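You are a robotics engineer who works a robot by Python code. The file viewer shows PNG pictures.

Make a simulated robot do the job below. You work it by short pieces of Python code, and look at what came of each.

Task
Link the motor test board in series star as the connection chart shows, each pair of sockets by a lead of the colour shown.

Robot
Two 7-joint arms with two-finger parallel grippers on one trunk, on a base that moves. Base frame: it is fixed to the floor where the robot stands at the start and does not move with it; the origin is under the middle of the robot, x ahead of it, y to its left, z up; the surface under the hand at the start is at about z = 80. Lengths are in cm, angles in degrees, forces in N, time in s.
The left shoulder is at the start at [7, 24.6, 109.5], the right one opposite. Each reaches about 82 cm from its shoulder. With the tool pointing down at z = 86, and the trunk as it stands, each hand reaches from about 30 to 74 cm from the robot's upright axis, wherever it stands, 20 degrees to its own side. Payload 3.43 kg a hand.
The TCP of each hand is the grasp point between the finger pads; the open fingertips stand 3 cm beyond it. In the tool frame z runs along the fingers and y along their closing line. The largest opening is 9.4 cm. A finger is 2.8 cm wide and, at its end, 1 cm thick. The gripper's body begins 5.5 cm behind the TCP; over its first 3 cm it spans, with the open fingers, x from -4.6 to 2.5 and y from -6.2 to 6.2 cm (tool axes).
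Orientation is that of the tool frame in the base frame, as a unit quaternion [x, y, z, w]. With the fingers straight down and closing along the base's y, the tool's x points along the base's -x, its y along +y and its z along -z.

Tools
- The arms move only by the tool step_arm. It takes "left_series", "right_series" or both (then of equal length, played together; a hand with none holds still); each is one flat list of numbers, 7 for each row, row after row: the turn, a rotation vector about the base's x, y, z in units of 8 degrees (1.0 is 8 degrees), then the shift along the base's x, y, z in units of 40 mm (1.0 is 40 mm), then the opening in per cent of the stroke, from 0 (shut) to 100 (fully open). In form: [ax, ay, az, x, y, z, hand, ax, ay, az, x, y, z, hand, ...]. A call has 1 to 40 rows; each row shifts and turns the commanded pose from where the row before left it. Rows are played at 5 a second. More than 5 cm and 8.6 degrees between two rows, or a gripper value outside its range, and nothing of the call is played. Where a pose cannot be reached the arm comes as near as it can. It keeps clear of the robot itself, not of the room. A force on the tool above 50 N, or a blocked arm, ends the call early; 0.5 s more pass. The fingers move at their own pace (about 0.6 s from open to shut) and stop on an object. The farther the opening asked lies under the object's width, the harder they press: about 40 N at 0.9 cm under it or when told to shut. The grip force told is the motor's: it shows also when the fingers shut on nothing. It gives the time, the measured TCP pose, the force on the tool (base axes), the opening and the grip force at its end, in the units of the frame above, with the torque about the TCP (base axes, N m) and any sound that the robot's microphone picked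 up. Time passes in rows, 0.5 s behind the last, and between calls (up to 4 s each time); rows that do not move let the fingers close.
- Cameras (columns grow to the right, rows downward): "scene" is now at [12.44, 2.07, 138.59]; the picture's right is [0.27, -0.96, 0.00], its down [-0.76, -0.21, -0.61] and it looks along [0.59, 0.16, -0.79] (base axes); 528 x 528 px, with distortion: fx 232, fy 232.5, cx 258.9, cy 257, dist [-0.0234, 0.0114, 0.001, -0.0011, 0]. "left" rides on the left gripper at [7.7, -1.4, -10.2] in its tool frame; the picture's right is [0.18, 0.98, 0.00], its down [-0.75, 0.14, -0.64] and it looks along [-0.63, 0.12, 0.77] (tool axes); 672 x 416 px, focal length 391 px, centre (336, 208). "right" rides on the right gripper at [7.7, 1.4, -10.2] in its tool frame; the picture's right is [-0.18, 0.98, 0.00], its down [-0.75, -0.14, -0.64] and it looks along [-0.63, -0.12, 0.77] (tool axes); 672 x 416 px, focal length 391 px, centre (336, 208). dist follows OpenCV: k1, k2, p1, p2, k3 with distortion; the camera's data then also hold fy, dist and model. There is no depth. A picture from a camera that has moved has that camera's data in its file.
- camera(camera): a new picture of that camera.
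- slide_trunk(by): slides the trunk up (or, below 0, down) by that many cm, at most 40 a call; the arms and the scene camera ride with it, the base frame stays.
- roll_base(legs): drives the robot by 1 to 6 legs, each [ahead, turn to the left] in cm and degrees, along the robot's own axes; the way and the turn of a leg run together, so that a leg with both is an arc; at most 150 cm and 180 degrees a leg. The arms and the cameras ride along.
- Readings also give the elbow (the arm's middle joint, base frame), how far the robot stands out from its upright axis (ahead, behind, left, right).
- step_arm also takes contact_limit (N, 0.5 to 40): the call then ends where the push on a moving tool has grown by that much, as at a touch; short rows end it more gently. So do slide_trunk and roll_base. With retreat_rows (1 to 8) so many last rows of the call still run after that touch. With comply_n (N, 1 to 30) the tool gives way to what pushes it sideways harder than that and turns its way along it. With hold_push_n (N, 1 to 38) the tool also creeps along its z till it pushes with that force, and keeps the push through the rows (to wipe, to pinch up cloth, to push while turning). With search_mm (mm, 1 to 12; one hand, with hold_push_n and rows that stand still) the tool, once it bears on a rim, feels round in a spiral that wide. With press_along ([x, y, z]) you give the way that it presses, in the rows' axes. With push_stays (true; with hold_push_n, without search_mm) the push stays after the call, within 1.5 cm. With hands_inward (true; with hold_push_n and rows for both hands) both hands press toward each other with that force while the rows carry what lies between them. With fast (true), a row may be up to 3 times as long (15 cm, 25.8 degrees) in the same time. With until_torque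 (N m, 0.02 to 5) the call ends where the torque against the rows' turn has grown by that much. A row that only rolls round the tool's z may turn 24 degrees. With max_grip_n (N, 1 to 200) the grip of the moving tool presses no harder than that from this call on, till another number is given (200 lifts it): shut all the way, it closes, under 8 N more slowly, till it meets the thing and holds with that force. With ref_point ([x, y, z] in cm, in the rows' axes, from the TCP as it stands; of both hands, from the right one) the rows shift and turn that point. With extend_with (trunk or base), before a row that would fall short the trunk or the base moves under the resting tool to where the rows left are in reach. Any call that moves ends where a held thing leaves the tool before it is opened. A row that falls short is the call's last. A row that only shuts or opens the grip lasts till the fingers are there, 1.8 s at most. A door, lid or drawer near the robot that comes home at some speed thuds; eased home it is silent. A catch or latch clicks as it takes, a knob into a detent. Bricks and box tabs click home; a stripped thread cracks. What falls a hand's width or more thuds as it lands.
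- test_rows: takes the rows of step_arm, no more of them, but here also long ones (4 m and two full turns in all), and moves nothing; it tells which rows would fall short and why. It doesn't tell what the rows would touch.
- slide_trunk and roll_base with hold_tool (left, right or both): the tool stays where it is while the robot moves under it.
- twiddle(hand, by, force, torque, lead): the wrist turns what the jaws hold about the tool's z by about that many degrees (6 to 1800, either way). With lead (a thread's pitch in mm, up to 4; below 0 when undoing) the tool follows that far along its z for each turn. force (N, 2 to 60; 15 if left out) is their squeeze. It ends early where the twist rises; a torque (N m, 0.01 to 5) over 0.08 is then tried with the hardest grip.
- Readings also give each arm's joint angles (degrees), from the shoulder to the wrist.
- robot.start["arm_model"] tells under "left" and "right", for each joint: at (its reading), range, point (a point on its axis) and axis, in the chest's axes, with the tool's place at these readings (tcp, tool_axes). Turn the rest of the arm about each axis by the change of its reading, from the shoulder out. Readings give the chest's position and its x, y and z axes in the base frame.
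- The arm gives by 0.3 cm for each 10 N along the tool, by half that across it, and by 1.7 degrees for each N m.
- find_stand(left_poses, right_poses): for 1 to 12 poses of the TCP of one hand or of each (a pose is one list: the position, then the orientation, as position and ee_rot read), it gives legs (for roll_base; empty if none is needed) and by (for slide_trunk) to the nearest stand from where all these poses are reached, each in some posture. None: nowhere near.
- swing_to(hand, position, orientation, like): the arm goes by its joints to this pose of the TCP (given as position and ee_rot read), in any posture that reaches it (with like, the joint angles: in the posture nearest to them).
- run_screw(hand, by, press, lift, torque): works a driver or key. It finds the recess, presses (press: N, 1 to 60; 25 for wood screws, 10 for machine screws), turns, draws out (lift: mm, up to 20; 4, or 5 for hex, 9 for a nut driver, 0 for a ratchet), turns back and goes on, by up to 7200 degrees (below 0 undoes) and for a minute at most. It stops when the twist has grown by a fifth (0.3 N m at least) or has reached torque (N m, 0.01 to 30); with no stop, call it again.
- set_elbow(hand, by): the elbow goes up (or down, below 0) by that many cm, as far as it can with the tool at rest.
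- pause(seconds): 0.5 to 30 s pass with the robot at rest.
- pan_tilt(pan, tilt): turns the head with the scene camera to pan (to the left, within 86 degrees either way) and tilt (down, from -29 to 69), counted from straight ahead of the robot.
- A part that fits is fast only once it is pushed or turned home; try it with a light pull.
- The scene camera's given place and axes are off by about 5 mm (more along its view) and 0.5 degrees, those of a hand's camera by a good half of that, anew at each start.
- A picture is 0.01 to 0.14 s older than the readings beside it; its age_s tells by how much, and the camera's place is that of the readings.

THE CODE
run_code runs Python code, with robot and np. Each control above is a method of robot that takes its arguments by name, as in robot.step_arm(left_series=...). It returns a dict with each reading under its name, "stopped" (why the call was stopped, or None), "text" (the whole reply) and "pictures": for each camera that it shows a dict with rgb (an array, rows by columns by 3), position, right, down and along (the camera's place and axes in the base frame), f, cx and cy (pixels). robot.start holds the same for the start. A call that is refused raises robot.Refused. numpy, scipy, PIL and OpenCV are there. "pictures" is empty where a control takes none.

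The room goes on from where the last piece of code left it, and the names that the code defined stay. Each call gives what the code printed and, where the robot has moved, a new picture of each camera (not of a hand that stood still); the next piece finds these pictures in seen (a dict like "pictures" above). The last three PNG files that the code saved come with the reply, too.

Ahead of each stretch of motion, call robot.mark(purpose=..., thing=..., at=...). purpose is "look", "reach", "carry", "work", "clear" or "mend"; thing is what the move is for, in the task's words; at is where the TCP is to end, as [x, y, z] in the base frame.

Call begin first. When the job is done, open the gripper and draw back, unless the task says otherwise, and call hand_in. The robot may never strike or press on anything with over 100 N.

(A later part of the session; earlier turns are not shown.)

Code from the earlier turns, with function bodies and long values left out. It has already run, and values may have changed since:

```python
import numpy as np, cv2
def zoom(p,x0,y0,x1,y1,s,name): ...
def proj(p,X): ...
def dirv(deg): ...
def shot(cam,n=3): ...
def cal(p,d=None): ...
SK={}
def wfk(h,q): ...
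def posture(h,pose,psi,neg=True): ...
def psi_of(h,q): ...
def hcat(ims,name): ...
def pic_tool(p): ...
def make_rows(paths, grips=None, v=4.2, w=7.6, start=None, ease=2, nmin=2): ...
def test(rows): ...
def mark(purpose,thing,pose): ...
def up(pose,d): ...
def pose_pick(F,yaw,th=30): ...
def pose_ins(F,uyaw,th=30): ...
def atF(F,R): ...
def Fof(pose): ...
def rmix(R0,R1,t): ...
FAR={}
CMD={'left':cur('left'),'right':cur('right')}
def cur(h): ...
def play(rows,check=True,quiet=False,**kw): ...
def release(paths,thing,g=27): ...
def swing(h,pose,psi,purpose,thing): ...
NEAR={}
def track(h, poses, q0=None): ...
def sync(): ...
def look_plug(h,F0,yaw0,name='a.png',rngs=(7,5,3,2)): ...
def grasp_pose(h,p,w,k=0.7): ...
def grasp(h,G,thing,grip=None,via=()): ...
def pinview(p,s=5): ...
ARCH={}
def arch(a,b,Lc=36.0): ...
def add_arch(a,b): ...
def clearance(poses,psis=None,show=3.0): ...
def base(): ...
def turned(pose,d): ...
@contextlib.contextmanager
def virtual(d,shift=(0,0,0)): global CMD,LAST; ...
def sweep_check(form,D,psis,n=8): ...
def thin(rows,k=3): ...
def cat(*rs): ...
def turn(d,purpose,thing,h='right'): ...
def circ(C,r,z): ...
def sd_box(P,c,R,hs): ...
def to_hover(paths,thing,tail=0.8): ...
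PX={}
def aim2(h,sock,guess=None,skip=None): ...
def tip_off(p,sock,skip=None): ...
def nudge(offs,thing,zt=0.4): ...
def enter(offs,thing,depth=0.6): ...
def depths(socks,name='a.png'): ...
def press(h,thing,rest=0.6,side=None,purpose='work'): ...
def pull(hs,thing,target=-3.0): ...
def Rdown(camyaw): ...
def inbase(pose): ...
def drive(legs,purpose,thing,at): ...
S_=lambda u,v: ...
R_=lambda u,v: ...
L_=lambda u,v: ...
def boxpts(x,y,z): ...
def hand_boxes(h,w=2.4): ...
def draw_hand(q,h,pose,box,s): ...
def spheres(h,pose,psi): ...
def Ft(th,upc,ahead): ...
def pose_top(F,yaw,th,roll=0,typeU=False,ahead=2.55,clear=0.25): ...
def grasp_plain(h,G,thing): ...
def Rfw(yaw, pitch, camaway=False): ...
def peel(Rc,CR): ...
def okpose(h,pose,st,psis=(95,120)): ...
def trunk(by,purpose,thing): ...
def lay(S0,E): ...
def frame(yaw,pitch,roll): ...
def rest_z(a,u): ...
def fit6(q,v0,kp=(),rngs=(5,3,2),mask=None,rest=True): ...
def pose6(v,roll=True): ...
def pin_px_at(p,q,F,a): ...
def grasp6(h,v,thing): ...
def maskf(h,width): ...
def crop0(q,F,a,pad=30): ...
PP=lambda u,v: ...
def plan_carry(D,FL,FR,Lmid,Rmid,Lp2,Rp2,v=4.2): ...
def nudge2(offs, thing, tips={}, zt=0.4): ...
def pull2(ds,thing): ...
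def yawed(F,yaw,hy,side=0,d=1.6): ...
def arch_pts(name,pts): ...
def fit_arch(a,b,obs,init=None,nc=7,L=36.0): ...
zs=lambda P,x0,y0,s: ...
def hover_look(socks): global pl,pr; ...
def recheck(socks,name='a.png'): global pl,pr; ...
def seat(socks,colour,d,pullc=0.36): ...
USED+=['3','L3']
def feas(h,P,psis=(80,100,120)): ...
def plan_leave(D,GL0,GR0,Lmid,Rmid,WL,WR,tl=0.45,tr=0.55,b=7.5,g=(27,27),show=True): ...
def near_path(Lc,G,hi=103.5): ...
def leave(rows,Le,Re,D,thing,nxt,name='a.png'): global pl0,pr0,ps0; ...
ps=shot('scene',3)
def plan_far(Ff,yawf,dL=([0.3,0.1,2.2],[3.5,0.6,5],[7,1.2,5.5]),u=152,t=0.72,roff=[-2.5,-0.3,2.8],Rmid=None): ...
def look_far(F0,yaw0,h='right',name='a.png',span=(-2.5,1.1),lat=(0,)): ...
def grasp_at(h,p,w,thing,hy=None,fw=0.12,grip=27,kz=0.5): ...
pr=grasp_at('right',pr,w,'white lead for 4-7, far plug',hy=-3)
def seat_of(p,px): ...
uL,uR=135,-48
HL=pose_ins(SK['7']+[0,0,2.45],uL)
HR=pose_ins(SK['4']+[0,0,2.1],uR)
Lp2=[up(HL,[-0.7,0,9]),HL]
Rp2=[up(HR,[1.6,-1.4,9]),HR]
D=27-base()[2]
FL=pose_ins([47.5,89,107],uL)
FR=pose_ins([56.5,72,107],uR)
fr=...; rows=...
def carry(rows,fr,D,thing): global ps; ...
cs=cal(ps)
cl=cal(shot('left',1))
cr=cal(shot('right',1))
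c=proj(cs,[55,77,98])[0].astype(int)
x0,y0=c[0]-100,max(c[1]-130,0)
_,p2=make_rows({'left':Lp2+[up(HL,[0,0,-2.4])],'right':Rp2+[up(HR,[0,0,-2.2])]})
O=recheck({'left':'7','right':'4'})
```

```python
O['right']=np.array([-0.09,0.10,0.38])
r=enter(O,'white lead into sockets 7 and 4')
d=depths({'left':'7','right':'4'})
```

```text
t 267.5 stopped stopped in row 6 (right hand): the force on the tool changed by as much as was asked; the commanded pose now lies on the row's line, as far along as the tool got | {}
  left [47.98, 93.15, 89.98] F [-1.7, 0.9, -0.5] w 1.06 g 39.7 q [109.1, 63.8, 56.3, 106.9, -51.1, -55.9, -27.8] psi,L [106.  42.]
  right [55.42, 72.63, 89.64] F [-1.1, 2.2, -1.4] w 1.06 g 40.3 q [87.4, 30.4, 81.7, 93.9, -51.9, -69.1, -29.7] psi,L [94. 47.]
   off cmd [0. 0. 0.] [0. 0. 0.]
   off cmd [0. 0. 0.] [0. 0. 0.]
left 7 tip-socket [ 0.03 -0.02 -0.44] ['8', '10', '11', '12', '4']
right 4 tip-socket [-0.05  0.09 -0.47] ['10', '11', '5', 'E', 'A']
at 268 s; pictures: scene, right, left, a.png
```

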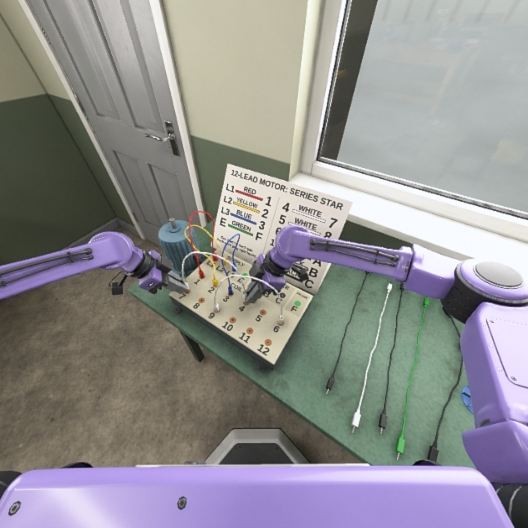

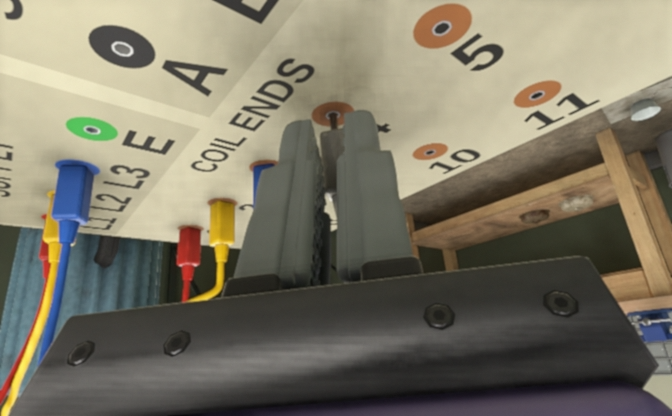

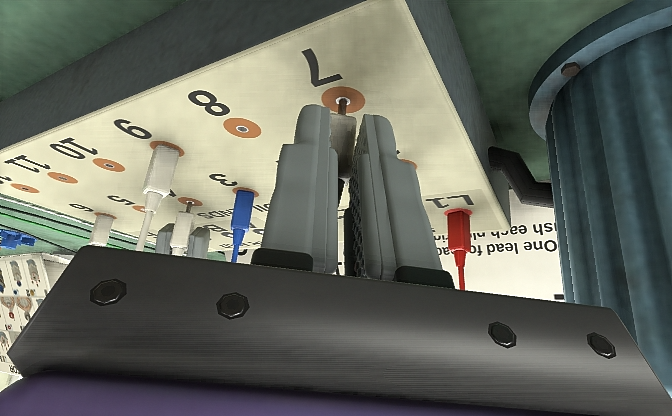

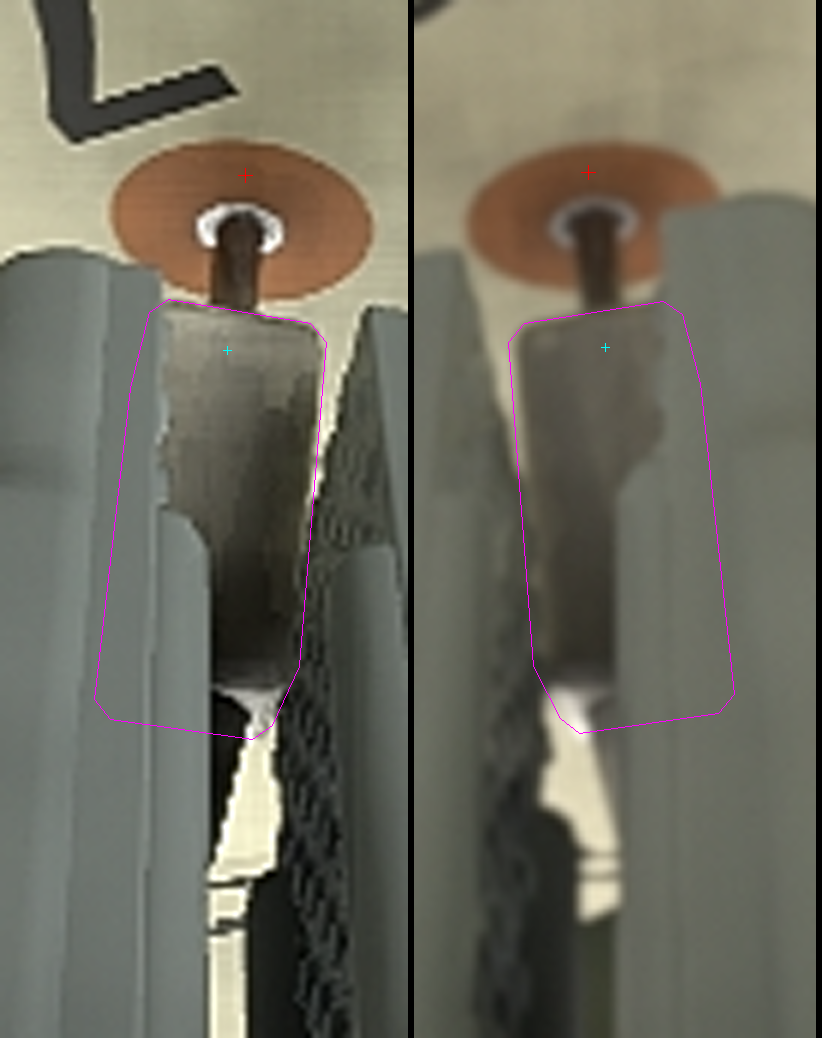

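```python
d=seat({'left':'7','right':'4'},'white',d)
```

```text
t 270.1 stopped stopped in row 10 (left hand): the force on the tool changed by as much as was asked; the commanded pose now lies on the row's line, as far along as the tool got | {'heard': 'snap'}
  left [48.09, 93.26, 88.86] F [-2.5, -0.4, 0.4] w 1.06 g 40.3 q [109.2, 63.0, 54.0, 106.0, -50.2, -53.3, -30.6] psi,L [108.  42.]
   off cmd [0. 0. 0.] [0. 0. 0.]
t 272.7 stopped stopped in row 10 (right hand): the force on the tool changed by as much as was asked; the commanded pose now lies on the row's line, as far along as the tool got | {'heard': 'snap'}
  right [55.52, 72.55, 88.61] F [-1.6, -0.6, 1.4] w 1.06 g 39.9 q [86.5, 30.5, 80.8, 93.5, -52.7, -66.8, -31.7] psi,L [95. 47.]
   off cmd [0. 0. 0.] [0. 0. 0.]
left 7 tip-socket [ 0.03 -0.02 -1.4 ] ['8', '10', '11', '12', '4']
right 4 tip-socket [-0.04  0.11 -1.43] ['11', '5', 'E', 'A']
t 273.5 stopped None | {}
  left [48.1, 93.24, 88.88] F [-3.0, -1.7, -6.4] w 1.06 g 40.0 q [109.6, 63.1, 53.7, 106.4, -50.6, -53.3, -30.0] psi,L [108.  42.]
  right [55.48, 72.6, 88.65] F [-2.6, -1.5, -5.7] w 1.06 g 40.4 q [87.2, 30.2, 80.3, 93.7, -52.9, -67.2, -30.9] psi,L [95. 47.]
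   off cmd [ 0.01 -0.02 -0.36] [0.13 0.1  0.16]
   off cmd [-0.04  0.05 -0.32] [-0.73 -0.62  0.25]
left 7 tip-socket [ 0.    0.01 -1.37] ['8', '10', '11', '12', '4']
right 4 tip-socket [-0.03  0.1  -1.43] ['11', '5', 'E', 'A']
at 274 s; pictures: scene, right, left, a.png
```

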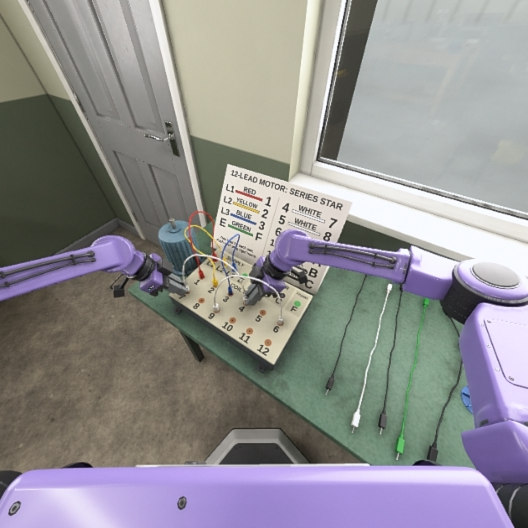

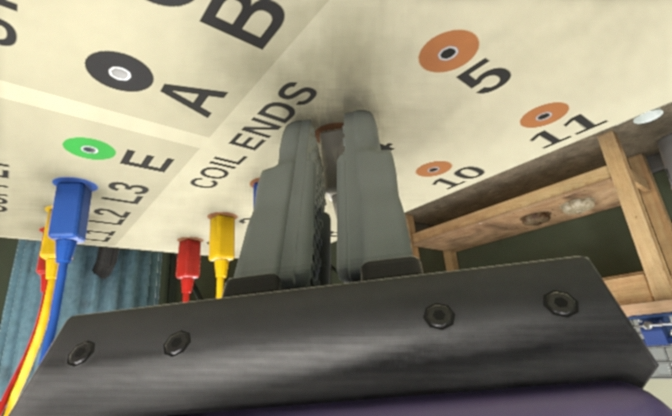

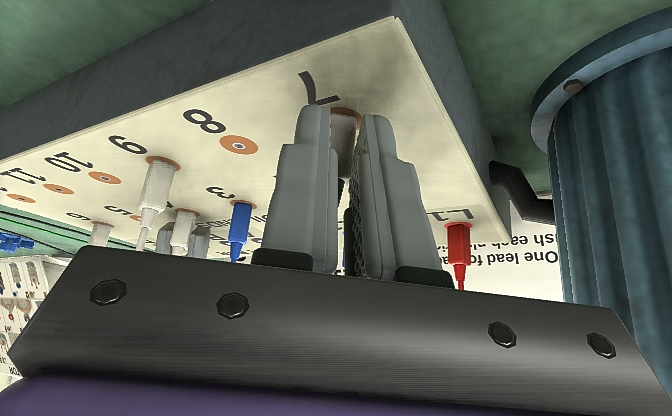

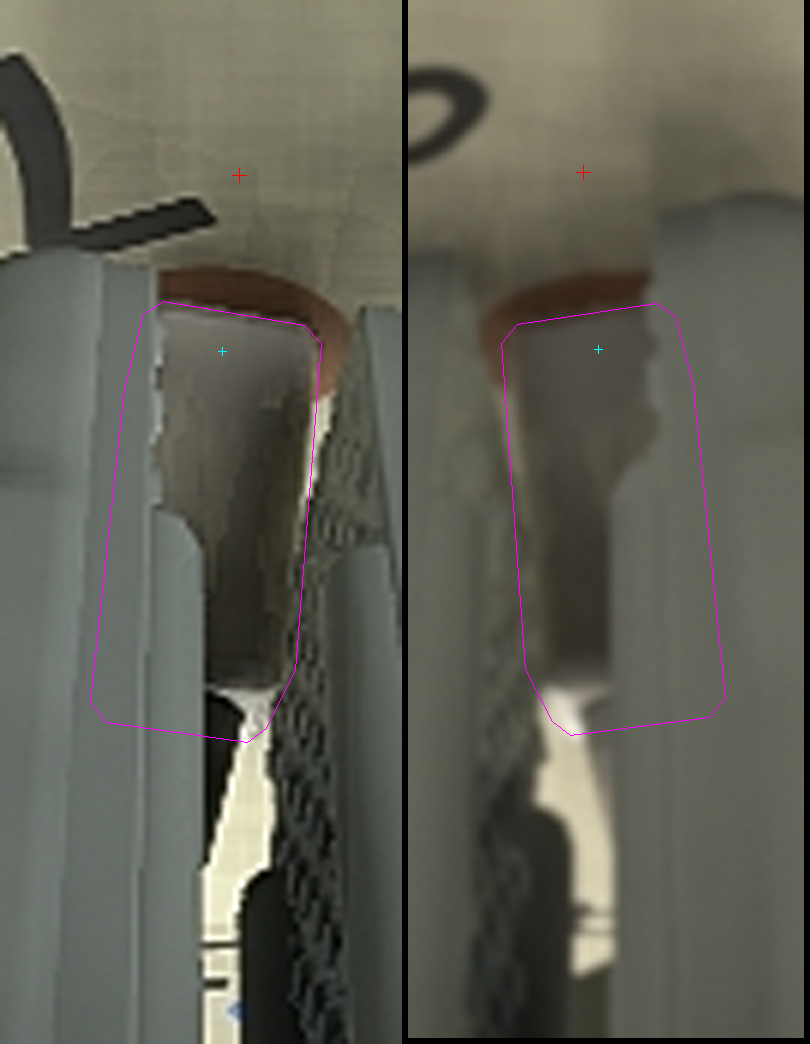

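```python
USED+=['7','4']; ARCH['7-4']=arch('7','4')
D=0-base()[2]
GL0=pose_pick(NEAR['b1'][:3],177); GR0=pose_pick(FAR['b1'][:3],-1.4)
rows,Le,Re,qs=plan_leave(D,GL0,GR0,[([44.5,92,100],0.1),([42.5,84,106],0.3)],[([60,68,98],0.1),([66,63.5,102],0.34)],[50,56,107],[72,31,102],g=(25,25))
def preview_near(D,Le,Re,qs,GL0):
    with virtual(D):
        CMD.update({'left':turned(Le,D),'right':turned(Re,D)})
        r2,p2=make_rows({'left':near_path(CMD['left'],GL0)+[GL0]}); tr_=track('left',p2['left'],qs['left']); q=tr_[-1][0]
        print('near',q.round(0),round(max(e for _,e in tr_),2),np.round(psi_of('left',q)))
        clearance(p2,{'left':psi_of('left',q)[0],'right':psi_of('right',qs['right'])[0]})
preview_near(D,Le,Re,qs,GL0)
```

```text
ends [ 43.3  72.4 107. ] [ 74.3  60.2 102. ] 14 every row is in reach
clear {'arms': (17.5, 13, 'wrist', 'wrist')} plug gap max 33.7
  arches {'l:7-4': (0.2, 0, 'tip'), 'r:9-6': (1.4, 2, 'body'), 'r:7-4': (0.3, 1, 'tip')}
{'left': ([142.0, 26.0, 58.0, 103.0, 2.0, -102.0, 45.0], 130), 'right': ([106.0, 49.0, 87.0, 102.0, -69.0, -95.0, -60.0], 94)}
sweep {'r:chart': (3.9, -4, 'pin')}
near [  94.  -14.   36.   59.   32. -115.   75.] 0.01 [142.  57.]
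clear {'arms': (5.2, 7, 'wrist', 'body'), 'l:bench': (1.9, 12, 'fing2')} plug gap max 38.1
  arches {}
at 274 s; pictures: scene
```

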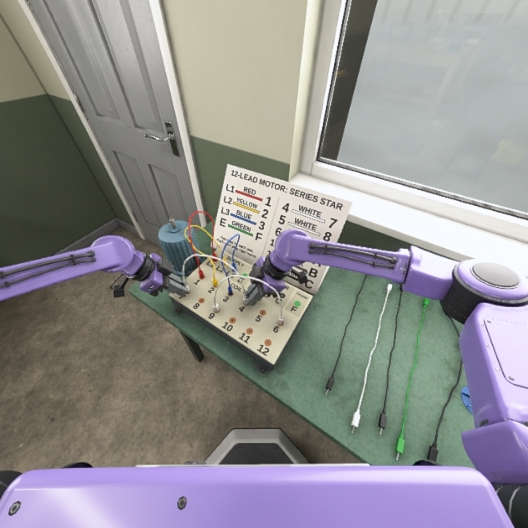

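```python
D=-3-base()[2]
rows,Le,Re,qs=plan_leave(D,GL0,GR0,[([44.5,92,100],0.1),([42,85,106],0.3)],[([60,68,98],0.1),([66,64,102],0.34)],[50.5,55.5,107],[71,29.5,102],g=(25,25))
add_arch('7','4')
leave(rows,Le,Re,D,'white lead 4-7','black lead for 10-A')
def plan_near(G,show=True):
    Lp=near_path(cur('left'),G); rows,poses=make_rows({'left':Lp},{'left':[27]*3}); r2,p2=make_rows({'left':[G]},start={'left':Lp[-1]})
    print(len(rows['left']),test(cat(rows,r2))); q=track('left',poses['left']+p2['left'])[-1][0]; print(q.round(0),np.round(psi_of('left',q)))
    clearance({'left':poses['left']+p2['left']},{'left':psi_of('left',q)[0]}); return rows
rows=plan_near(GL0)
ps=shot('scene',3); c=proj(cal(ps),[55,78,92])[0].astype(int); zoom(ps,max(c[0]-100,0),c[1]-80,c[0]+90,c[1]+85,5,'a.png')
```

```text
ends [ 42.8  73.7 107. ] [ 73.6  61.6 102. ] 14 every row is in reach
clear {'arms': (18.1, 13, 'block', 'wrist')} plug gap max 33.5
  arches {'l:7-4': (0.2, 0, 'tip'), 'r:9-6': (1.4, 2, 'body'), 'r:7-4': (0.3, 1, 'tip')}
{'left': ([142.0, 29.0, 57.0, 104.0, 2.0, -102.0, 46.0], 129), 'right': ([105.0, 47.0, 87.0, 102.0, -69.0, -94.0, -60.0], 94)}
sweep {}
t 277.5 stopped None | {}
  left [43.4, 74.77, 111.1] F [0.2, 0.4, 0.1] w 2.53 g 0.1 q [142.5, 29.4, 56.6, 104.8, 1.7, -102.2, 45.4] psi,L [129.  43.]
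  right [72.01, 60.51, 105.77] F [0.3, -0.5, -0.1] w 2.55 g 0.0 q [105.4, 47.9, 86.6, 103.2, -70.3, -93.6, -60.2] psi,L [94. 44.]
   off cmd [-0.25  0.1   0.08] [ 0.26 -0.09 -0.1 ]
   off cmd [-0.07 -0.05 -0.05] [ 0.35 -0.7  -0.08]
turn None [12.36 49.97 -2.1 ] {'left': array([0.23, 0.33, 0.01]), 'right': array([ 0.23,  0.2 , -0.04])}
11 every row is in reach
[  95.  -11.   36.   62.   30. -113.   73.] [142.  57.]
clear {'arms': (5.4, 7, 'wrist', 'body'), 'l:bench': (1.9, 14, 'fing2')} plug gap max 37.7
  arches {}
at 280 s; pictures: scene, right, left, a.png
```

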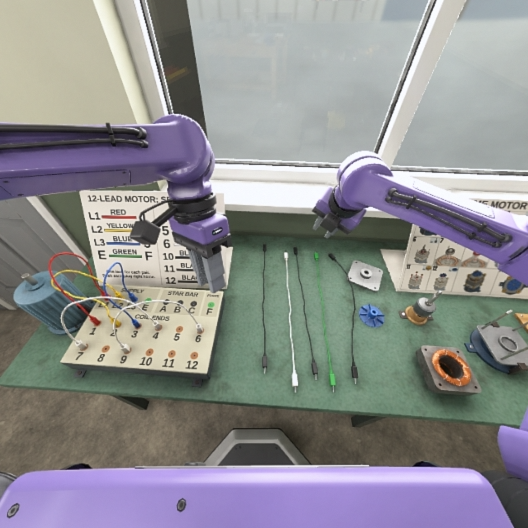

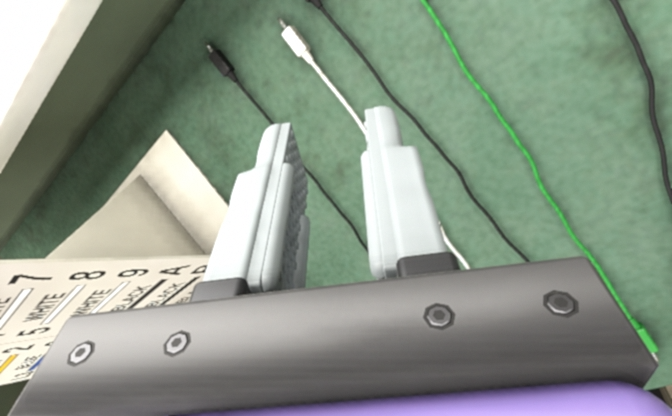

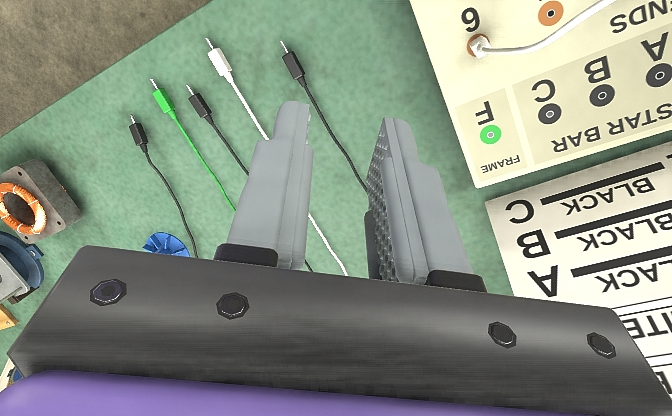

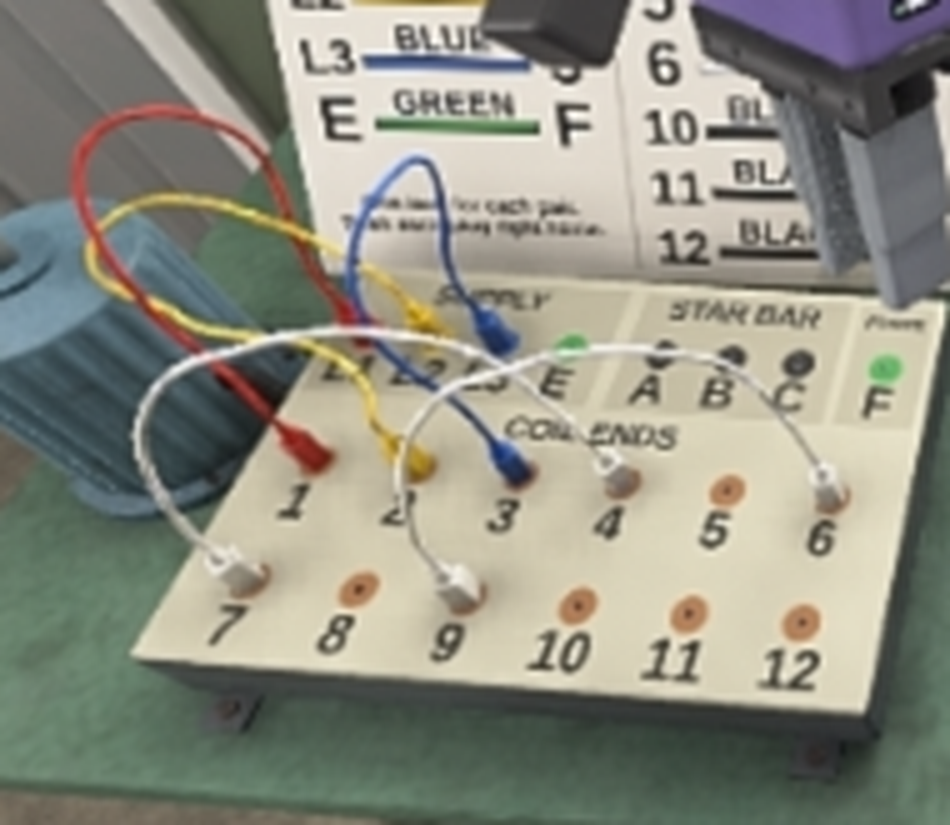

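```python
mark('reach','black lead for 10-A, near plug',GL0); r=play(rows)
pl,w=look_plug('left',NEAR['b1'][:3],NEAR['b1'][3])
```

```text
t 282.5 stopped None | {}
  left [48.91, 46.46, 85.83] F [0.0, 0.0, -0.2] w 2.53 g 0.0 q [99.3, -10.8, 36.8, 63.5, 33.9, -116.0, 76.1] psi,L [143.  56.]
   off cmd [0.31 0.18 0.18] [ 0.34  0.31 -0.1 ]
left plug [ 44.62  46.6   80.68 176.52] fit 0.46 123 moved [ 0.04 -0.07] cam-cmd [0.34 0.14 0.26] read-cmd [0.31 0.18 0.18]
at 282 s; pictures: scene, left, a.png
```

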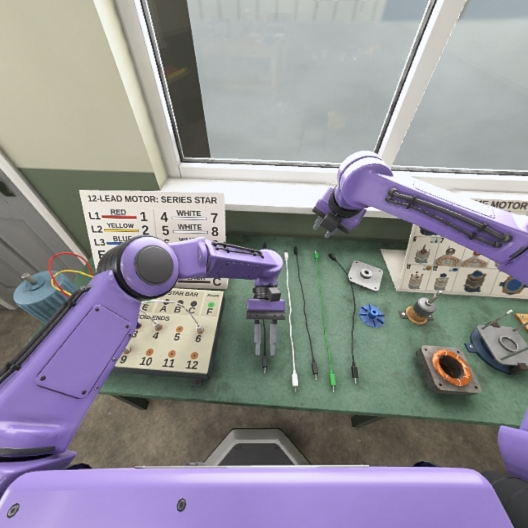

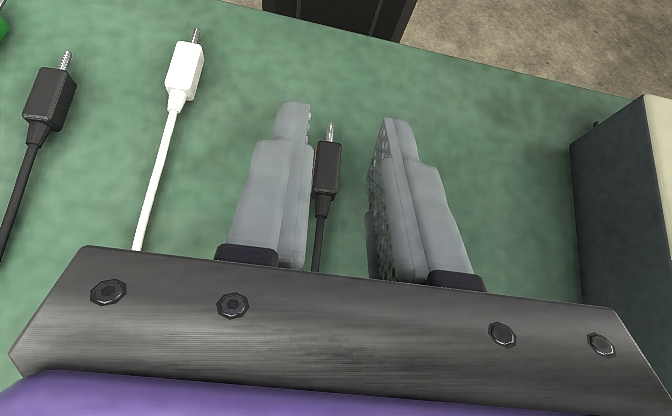

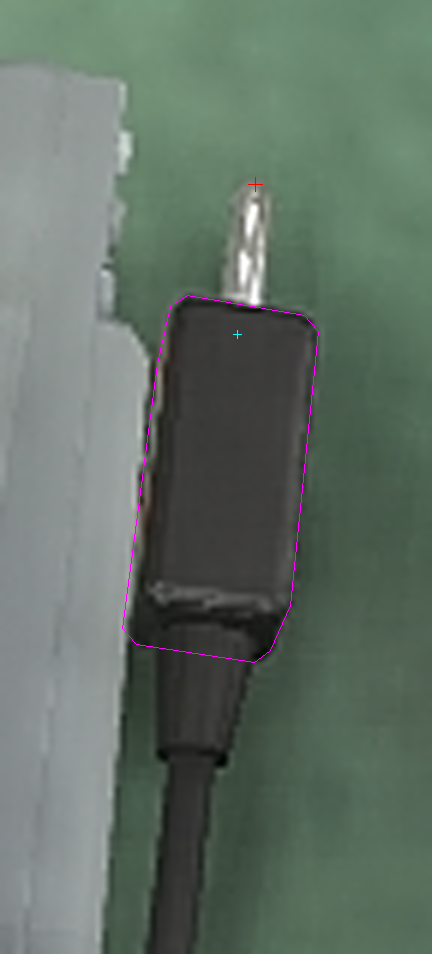

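```python
def grasp_at(h,p,w,thing,hy=None,fw=0.0,grip=27,k=0.45):
    e=pic_tool(p)[0]-CMD[h][0]; F=w[:3]-k*e+fw*dirv(w[3]); G=yawed(F,w[3],w[3] if hy is None else hy)
    p=grasp(h,G,thing,grip); hcat([pinview(p,5)],'a.png'); return p
pl=grasp_at('left',pl,w,'black lead for 10-A, near plug')
rows,GR0=plan_far(np.array([87.7,44.3]),-2,dL=([0.3,0.1,2.2],[3.5,1.5,5],[7,3.5,5.5]),u=160,roff=[-1.5,-0.3,2.8])
```

```text
t 284.0 stopped None | {}
  left [48.41, 46.7, 82.9] F [0.0, -0.8, -0.1] w 1.08 g 39.8 q [96.0, -12.0, 35.1, 61.8, 31.2, -113.1, 73.0] psi,L [143.  57.]
   off cmd [0.33 0.39 0.05] [ 0.39 -0.27 -0.18]
   z cmd/read/cam 82.85 82.9 82.97
14 every row is in reach
clear {'arms': (6.3, 14, 'block', 'fore'), 'l:bench': (2.0, 0, 'fing2'), 'r:bench': (1.9, 18, 'fing2')} plug gap max 37.8
  arches {}
left [148.  -9.  35. 118. -17. -31.  51.] [168.  37.]
right [  80.   14.   73.   71. -144.  -63.  -68.] [99. 54.]
at 284 s; pictures: scene, left, a.png
```

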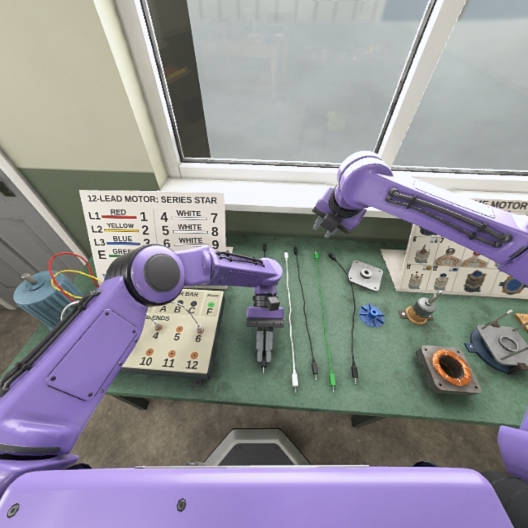

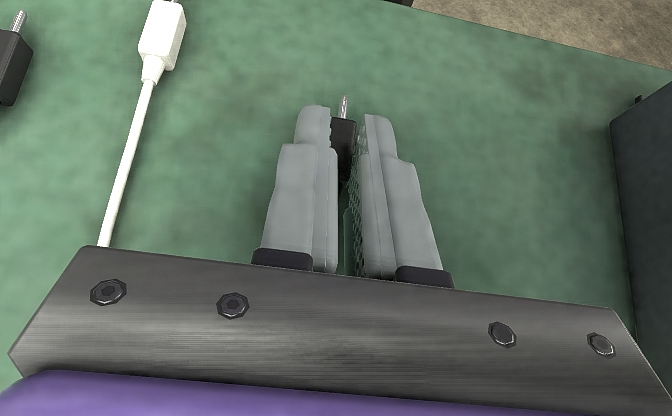

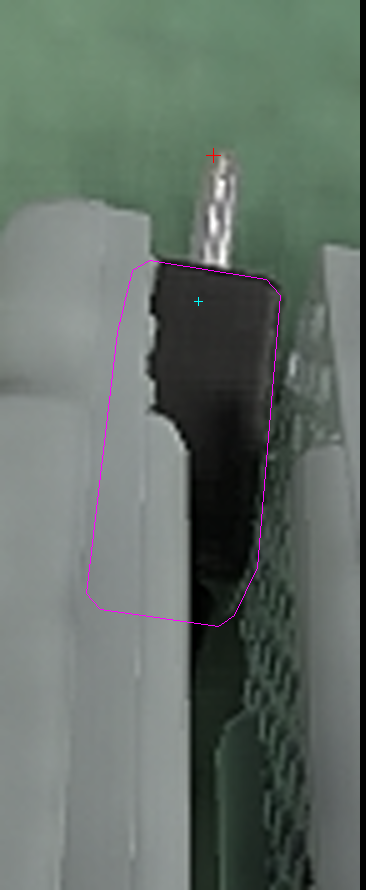

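```python
with virtual(31-base()[2]):
    for u in (150,170):
        for s in (80,100,120,140,160):
            q=posture('left',pose_ins(SK['10'],u),s); q2=posture('left',pose_ins(SK['10']+[-1,0,21],u),s); print(u,s,None if q is None else q.round(0),None if q2 is None else q2.round(0))
for u,t in ((160,0.72),(140,0.72),(140,0.6),(125,0.6)):
    print(u,t); rows,GR0=plan_far(np.array([87.7,44.3]),-2,dL=([0.3,0.1,2.2],[3.5,1.5,5],[7,3.5,5.5]),u=u,t=t,roff=[-1.5,-0.3,2.8])
print(robot.start['arm_model']['left'] if 0 else [ (j['range']) for j in robot.start['arm_model']['left']['joints']] if 'joints' in robot.start['arm_model']['left'] else robot.start['arm_model']['left'].keys())
```

```text
150 80 [ 68.  51.  97. 128. -96. -72.  37.] [ 88.  48. 116. 127. -56. -98.  49.]
150 100 [ 97.  48.  68. 128. -95. -54.  39.] [117.  51.  87. 127. -52. -77.  38.]
150 120 [119.  38.  47. 128. -96. -35.  42.] [144.  46.  59. 127. -43. -59.  24.]
150 140 [ 132.   23.   33.  128. -101.  -16.   49.] [163.  34.  40. 127. -24. -44.   3.]
150 160 None None
170 80 [  70.   47.   93.  131. -106.  -81.   70.] [  87.   43.  117.  130.  -62. -109.   80.]
170 100 [  97.   44.   68.  131. -107.  -65.   76.] [114.  48.  92. 130. -61. -86.  70.]
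170 120 [ 118.   34.   49.  131. -110.  -48.   83.] [141.  44.  66. 130. -56. -66.  60.]
170 140 [ 132.   19.   36.  131. -118.  -31.   96.] [162.  34.  47. 130. -44. -47.  45.]
170 160 [ 143.    3.   29.  131. -145.  -17.  128.] None
160 0.72
14 every row is in reach
clear {'arms': (6.3, 14, 'block', 'fore'), 'l:bench': (2.0, 0, 'fing2'), 'r:bench': (1.9, 18, 'fing2')} plug gap max 37.8
  arches {}
left [148.  -9.  35. 118. -17. -31.  51.] [168.  37.]
right [  80.   14.   73.   71. -144.  -63.  -68.] [99. 54.]
140 0.72
15 every row is in reach
clear {'arms': (6.5, 16, 'block', 'fore'), 'l:bench': (2.0, 0, 'fing2'), 'r:bench': (1.9, 19, 'fing2')} plug gap max 37.8
  arches {}
left [143.  -1.  36. 119. -24. -32.  38.] [159.  37.]
right [  80.   14.   73.   71. -144.  -63.  -67.] [99. 54.]
140 0.6
13 every row is in reach
clear {'arms': (4.1, 13, 'block', 'fore'), 'l:bench': (2.0, 0, 'fing2'), 'r:bench': (1.9, 17, 'fing2')} plug gap max 37.8
  arches {}
left [136.   1.  38. 109. -14. -50.  40.] [154.  41.]
right [  80.   14.   73.   71. -144.  -63.  -68.] [99. 54.]
125 0.6
14 every row is in reach
clear {'arms': (3.9, 13, 'block', 'wrist'), 'l:bench': (2.0, 0, 'fing2'), 'r:bench': (1.9, 18, 'fing2')} plug gap max 37.8
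  arches {}
left [132.   5.  40. 108. -17. -53.  33.] [149.  42.]
right [  80.   14.   73.   71. -144.  -63.  -68.] [99. 54.]
dict_keys(['at', 'range', 'point', 'axis', 'slides', 'tcp', 'tool_axes'])
at 284 s; pictures: scene
```

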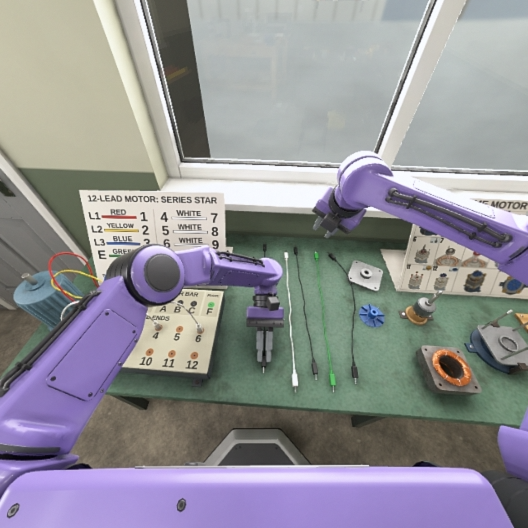

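```python
rows,GR0=plan_far(np.array([87.7,44.3]),-2,dL=([0.3,0.1,2.2],[3.5,1.8,5],[6.7,4.2,5.5]),u=138,t=0.66,roff=[-1.5,-0.3,2.8])
mark('reach','black lead for 10-A, far plug',GR0); r=play(rows)
pr,w=look_far(FAR['b1'][:3],-2,lat=(-0.4,0.2))
```

```text
14 every row is in reach
clear {'arms': (6.0, 15, 'block', 'fore'), 'l:bench': (2.0, 0, 'fing2'), 'r:bench': (1.9, 18, 'fing2')} plug gap max 37.8
  arches {}
left [139.   2.  37. 115. -20. -41.  38.] [156.  39.]
right [  80.   14.   73.   71. -144.  -63.  -68.] [99. 54.]
t 287.4 stopped None | {}
  left [51.64, 51.54, 90.34] F [0.5, 0.2, -1.0] w 1.11 g 40.4 q [137.8, 4.4, 37.6, 115.4, -24.3, -41.9, 40.5] psi,L [153.  39.]
  right [82.78, 44.39, 85.45] F [0.4, -0.6, 0.7] w 2.55 g 0.0 q [79.2, 13.0, 73.1, 70.0, -145.3, -62.1, -67.5] psi,L [99. 55.]
   off cmd [ 0.25  0.32 -0.03] [-0.14  0.   -0.03]
   off cmd [ 0.2   0.26 -0.2 ] [-0.01 -0.26  0.41]
right plug [88.3  44.39 80.68 -3.79] fit 0.17 117 moved [0.14 0.01] cam-cmd [ 0.23  0.44 -0.16]
at 287 s; pictures: scene, right, left, a.png
```

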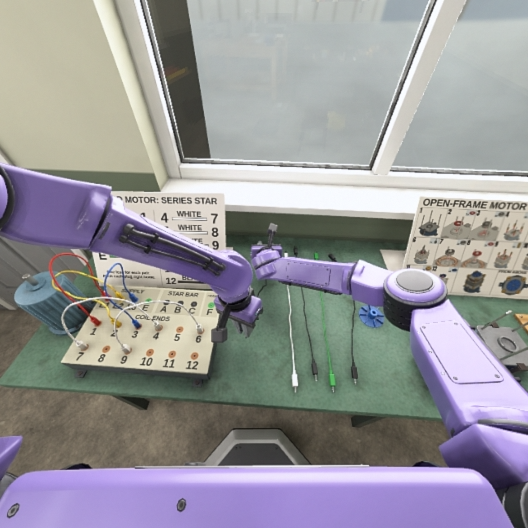

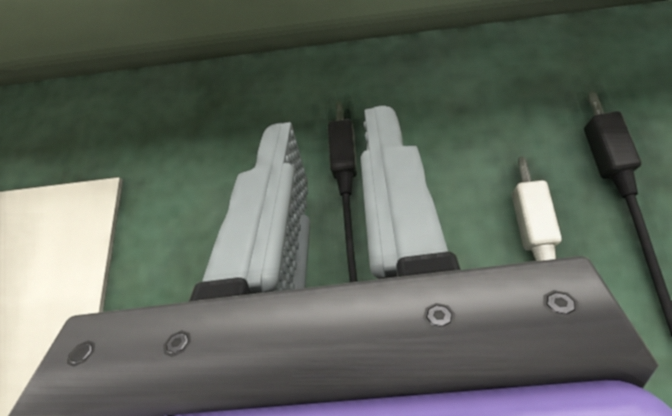

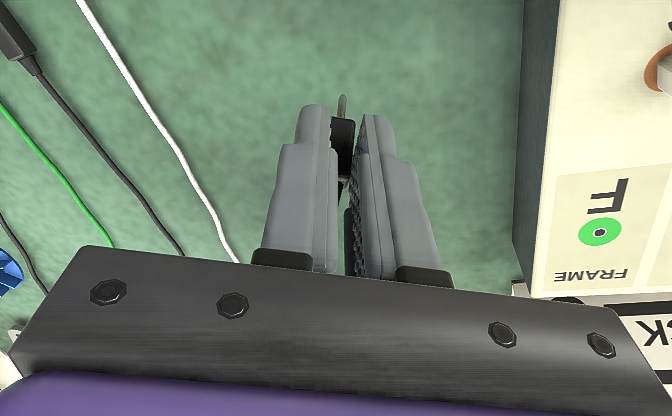

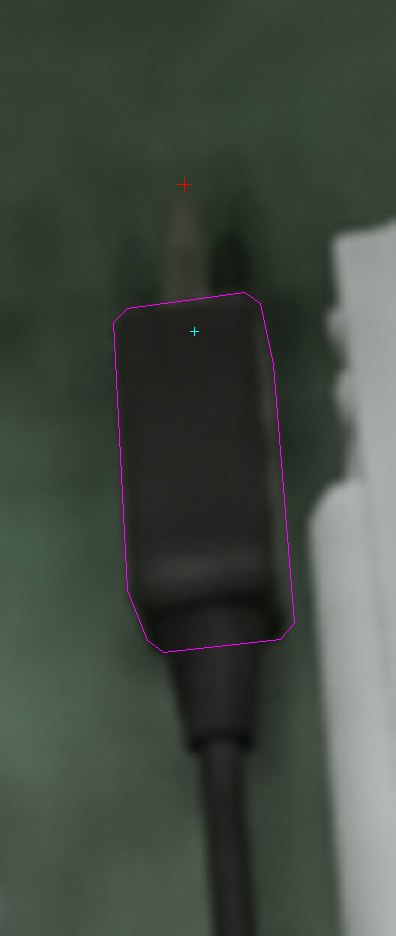

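```python
pr=grasp_at('right',pr,w,'black lead for 10-A, far plug',k=0.8,fw=-0.05)
uL,uR=172,-50
FL=pose_ins([45.5,75.5,107],uL); FR=pose_ins([62.5,72,107],uR)
HL=pose_ins(SK['10']+[0,0,2.35],uL); HR=pose_ins(SK['A']+[0,0,2.35],uR)
Lp2=[up(HL,[-1.8,0,9]),HL]; Rp2=[up(HR,[0.5,-0.8,9]),HR]
D=33-base()[2]
rows,fr=plan_carry(D,FL,FR,[([51.6,51.2,88.5],0.08),([53,51.8,95],0.4),([54,52.4,103],0.78)],[([87,44.2,83],0.05),([81,42.5,91],0.36),([72.5,40.5,101],0.76)],Lp2,Rp2)
```

```text
t 289.0 stopped None | {}
  right [84.73, 44.64, 82.74] F [0.6, 0.3, 3.1] w 1.09 g 40.1 q [76.4, 6.4, 71.1, 57.4, -146.9, -56.9, -67.3] psi,L [101.  58.]
   off cmd [ 0.28  0.36 -0.11] [-0.12 -0.57  0.29]
   z cmd/read/cam 82.85 82.74 82.79
formation [ 54.2  51.8 107. ] [ 66.   39.2 107. ] 17
every row is in reach
clear {'arms': (6.7, 0, 'block', 'fore'), 'r:bench': (2.0, 0, 'fing2')} plug gap max 37.9
  arches {}
sweep {}
left [166.  31.  45. 130. -38. -45.  40.] -> [152. -19.  25. 129. -39.  17.  22.] 0.01 [184.  32.] [ 23.  74. 136.]
right [  96.   40.  104.   85.  -30. -107.  -14.] -> [ 73.  39. 101.  86. -55. -83. -31.] 0.0 [80. 50.] [ 60.  33. 107.]
clear {'arms': (14.1, 7, 'finger', 'fing2'), 'l:plug9': (2.1, 7, 'fing2')} plug gap max 17.4
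  arches {}
at 289 s; pictures: scene, right, a.png
```

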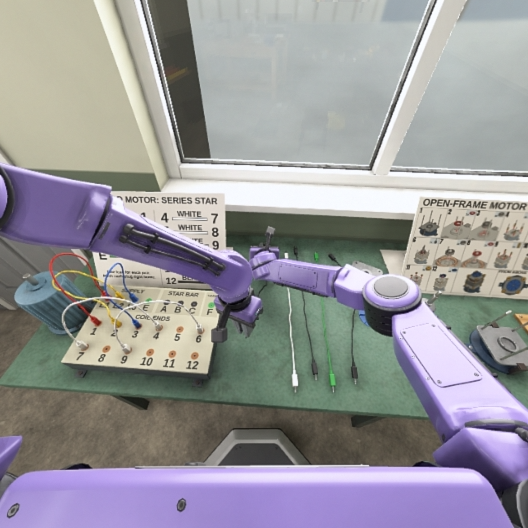

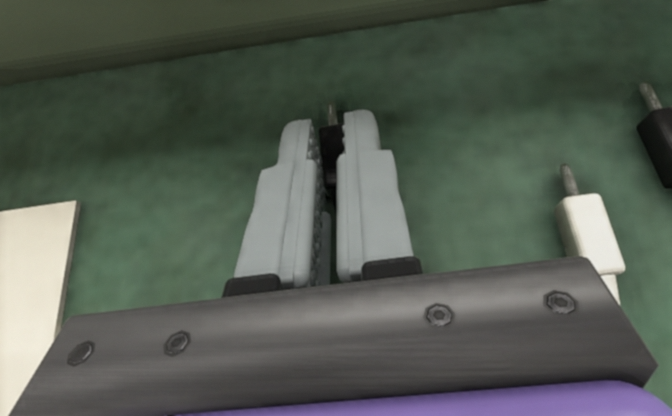

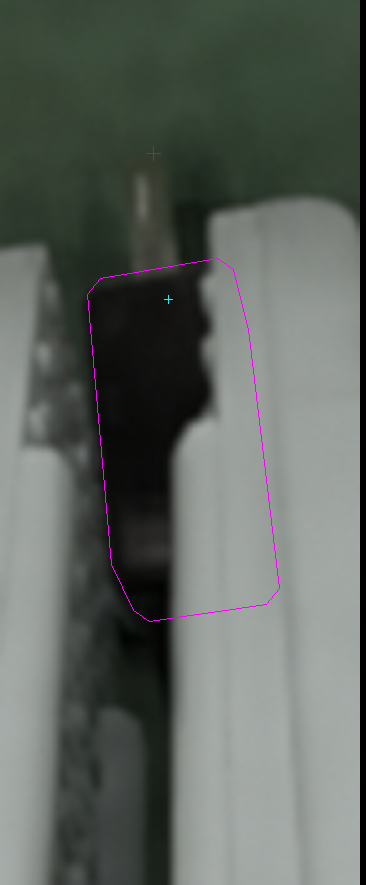

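```python
def try_left(D,FL,Lmid,Lp2):
    fl=turned(FL,-D); Lc=cur('left'); Lp=[atF(F,rmix(Lc[1],fl[1],t)) for F,t in Lmid]+[fl]
    _,p=make_rows({'left':Lp+[turned(P,-D) for P in Lp2]}); T=track('left',p['left']); q=T[-1][0]
    return q.round(0).tolist(),round(psi_of('left',q)[0]),round(max(t[0][5] for t in T)),len(T)
for F in ([45.5,75.5,107],[47,80,107],[49,84,108]):
    for u in (120,140,172):
        for uh in (160,172):
            H=pose_ins(SK['10']+[0,0,2.35],uh); FL=pose_ins(F,u); f=Fof(turned(FL,-D)); F0=Fof(cur('left'))
            print(F,u,uh,try_left(D,FL,[(F0+[.3,0,2.3],0.08),(F0+(f-F0)*[.4,.3,.42],0.4),(F0+(f-F0)*[.8,.7,.82],0.78)],[up(H,[-1.8,0,9]),H]))
```

```text
[45.5, 75.5, 107] 120 160 ([153.0, -10.0, 23.0, 129.0, -72.0, 15.0, 39.0], 178, 15, 20)
[45.5, 75.5, 107] 120 172 ([157.0, -17.0, 26.0, 131.0, -49.0, 14.0, 34.0], 184, 14, 22)
[45.5, 75.5, 107] 140 160 ([151.0, -8.0, 24.0, 129.0, -68.0, 12.0, 34.0], 175, 12, 15)
[45.5, 75.5, 107] 140 172 ([157.0, -18.0, 25.0, 131.0, -52.0, 15.0, 37.0], 185, 15, 17)
[45.5, 75.5, 107] 172 160 ([139.0, 15.0, 33.0, 129.0, -107.0, -15.0, 71.0], 148, -11, 13)
[45.5, 75.5, 107] 172 172 ([156.0, -16.0, 26.0, 131.0, -47.0, 14.0, 32.0], 183, 14, 13)
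[47, 80, 107] 120 160 ([153.0, -11.0, 23.0, 129.0, -73.0, 16.0, 39.0], 179, 16, 20)
[47, 80, 107] 120 172 ([157.0, -18.0, 26.0, 131.0, -51.0, 15.0, 36.0], 185, 15, 22)
[47, 80, 107] 140 160 ([152.0, -8.0, 24.0, 129.0, -69.0, 12.0, 35.0], 175, 12, 16)
[47, 80, 107] 140 172 ([157.0, -19.0, 25.0, 131.0, -53.0, 16.0, 39.0], 186, 16, 17)
[47, 80, 107] 172 160 ([139.0, 15.0, 33.0, 129.0, -108.0, -15.0, 72.0], 148, -11, 13)
[47, 80, 107] 172 172 ([156.0, -16.0, 26.0, 131.0, -48.0, 14.0, 32.0], 183, 14, 13)
[49, 84, 108] 120 160 ([153.0, -12.0, 23.0, 129.0, -73.0, 16.0, 40.0], 179, 16, 20)
[49, 84, 108] 120 172 ([157.0, -18.0, 26.0, 131.0, -52.0, 15.0, 37.0], 185, 15, 22)
[49, 84, 108] 140 160 ([152.0, -9.0, 23.0, 129.0, -70.0, 13.0, 36.0], 176, 13, 16)
[49, 84, 108] 140 172 ([156.0, -16.0, 26.0, 131.0, -47.0, 14.0, 31.0], 183, 14, 17)
[49, 84, 108] 172 160 ([150.0, -5.0, 24.0, 129.0, -63.0, 10.0, 28.0], 172, 10, 15)
[49, 84, 108] 172 172 ([156.0, -16.0, 26.0, 131.0, -48.0, 14.0, 32.0], 183, 14, 15)
at 289 s; pictures: none, as the robot has not moved
```

```python
uL=165; HL=pose_ins(SK['10']+[0,0,2.35],170); Lp2=[up(HL,[-1.8,0,9]),HL]
FL=pose_ins([45.5,75.5,107],uL); fl,fr=turned(FL,-D),turned(FR,-D); Lc,Rc=cur('left'),cur('right')
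Lp=[atF([51.6,51.2,87.5],rmix(Lc[1],fl[1],0.03)),atF([52.3,51.4,90.5],rmix(Lc[1],fl[1],0.12)),atF([53,51.5,93],rmix(Lc[1],fl[1],0.24)),atF([53.3,51.6,95],rmix(Lc[1],fl[1],0.33))]
Rp=[atF(F,rmix(Rc[1],fr[1],t)) for F,t in [([87,44.2,83],0.05),([81,42.5,91],0.36),([72.5,40.5,101],0.76)]]+[fr]
rows,poses=make_rows({'left':Lp,'right':Rp}); print(len(rows['left']),test(rows)); clearance(poses)
q0=track('left',poses['left'])[-1][0]; print(q0.round(0),psi_of('left',q0))
for s in (85,95):
    q1=posture('left',fl,s); print(s,q1.round(0))
    for t in np.linspace(0,1,6):
        p,R,pts=wfk('left',q0+(q1-q0)*t); print('   F',Fof((p,R)).round(0),'W',pts[5].round(0),'E',pts[3].round(0),'gap',np.linalg.norm(Fof((p,R))-Fof(fr)).round(0))
    _,p2=make_rows({'left':Lp2+[up(HL,[0,0,-2.3])]},start={'left':FL})
    with virtual(D):
        q=track('left',p2['left'],q1)[-1][0]; print('   end',q.round(0),np.round(psi_of('left',q)),wfk('left',q)[2][3].round(0),'at formation',wfk('left',q1)[2][3].round(0))
```

```text
17 every row is in reach
clear {'arms': (6.2, 2, 'block', 'fore'), 'r:bench': (2.0, 0, 'fing2')} plug gap max 37.9
  arches {}
[150.  15.  40. 121. -26. -45.  36.] (np.float64(150.47368278546116), np.float64(36.16666657443706))
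85 [  94.   46.  112.  129.  -59. -100.   68.]
   F [53. 52. 95.] W [ 51.  56. 118.] E [ 37.  79. 137.] gap 21.0
   F [48. 48. 95.] W [ 49.  53. 118.] E [ 40.  82. 134.] gap 24.0
   F [45. 47. 97.] W [ 47.  52. 120.] E [ 43.  84. 129.] gap 24.0
   F [ 46.  46. 100.] W [ 46.  54. 122.] E [ 44.  87. 125.] gap 23.0
   F [ 49.  48. 104.] W [ 46.  57. 125.] E [ 44.  90. 120.] gap 19.0
   F [ 54.  52. 107.] W [ 47.  61. 127.] E [ 43.  93. 116.] gap 17.0
   end [  68.   44.   95.  129. -106.  -82.   68.] [78. 32.] [ 13. 101. 105.] at formation [ 13. 102. 116.]
95 [108.  49.  99. 129. -58. -89.  63.]
   F [53. 52. 95.] W [ 51.  56. 118.] E [ 37.  79. 137.] gap 21.0
   F [49. 49. 96.] W [ 49.  54. 118.] E [ 40.  82. 134.] gap 23.0
   F [47. 48. 98.] W [ 48.  54. 120.] E [ 41.  85. 131.] gap 23.0
   F [ 48.  48. 101.] W [ 47.  55. 123.] E [ 42.  88. 127.] gap 21.0
   F [ 50.  49. 104.] W [ 47.  57. 125.] E [ 42.  91. 124.] gap 19.0
   F [ 54.  52. 107.] W [ 47.  61. 127.] E [ 41.  93. 121.] gap 17.0
   end [  84.   44.   80.  129. -106.  -72.   72.] [90. 32.] [ 14. 102. 111.] at formation [ 11. 102. 121.]
at 289 s; pictures: scene
```

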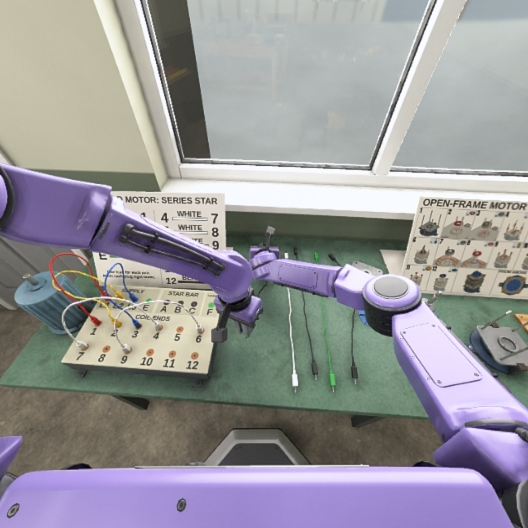

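```python
thing='black lead to sockets 10 and A'
mark('carry',thing,fr); r=play(rows)
if r and not r['stopped']:
    r=swing('left',fl,102,'carry',thing)
    if not r['stopped']:
        r=turn(D,'carry',thing); ps=shot('scene',2); c=proj(cal(ps),[55,77,98])[0].astype(int); zoom(ps,c[0]-100,max(c[1]-130,0),c[0]+110,c[1]+130,4,'b.png')
_,p2=make_rows({'left':Lp2+[up(HL,[0,0,-2.4])],'right':Rp2+[up(HR,[0,0,-2.3])]}); clearance(p2)
for h in p2: q=track(h,p2[h])[-1][0]; print(h,q.round(0),np.round(psi_of(h,q)))
```

```text
t 292.9 stopped None | {}
  left [52.98, 52.78, 99.16] F [-0.4, 0.5, 1.5] w 1.11 g 39.9 q [150.7, 15.2, 40.3, 121.3, -26.0, -45.7, 36.8] psi,L [150.  36.]
  right [66.61, 37.44, 110.49] F [0.0, 0.7, 0.2] w 1.06 g 40.1 q [95.1, 39.1, 104.8, 84.1, -30.8, -107.8, -13.3] psi,L [80. 50.]
   off cmd [0.06 0.35 0.04] [ 0.05 -0.22  0.28]
   off cmd [ 0.38  0.44 -0.13] [-0.31 -0.02  0.13]
left None 294.8 [52.8, 53.38, 110.58] [123.0, 48.5, 84.6, 129.3, -55.8, -78.4, 57.9] [105.4  32.3] [0.3, -0.2, -0.8]
turn None [12.49 49.96 32.8 ] {'left': array([-0.09, -0.1 , -0.07]), 'right': array([ 0.08,  0.13, -0.1 ])}
clear {'arms': (14.1, 7, 'finger', 'fing2'), 'l:plug9': (1.9, 7, 'fing2')} plug gap max 17.5
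  arches {}
left [  99.   41.   66.  130. -106.  -62.   75.] [103.  32.]
right [ 72.  38. 102.  86. -55. -84. -31.] [80. 50.]
at 297 s; pictures: scene, right, left, b.png
```

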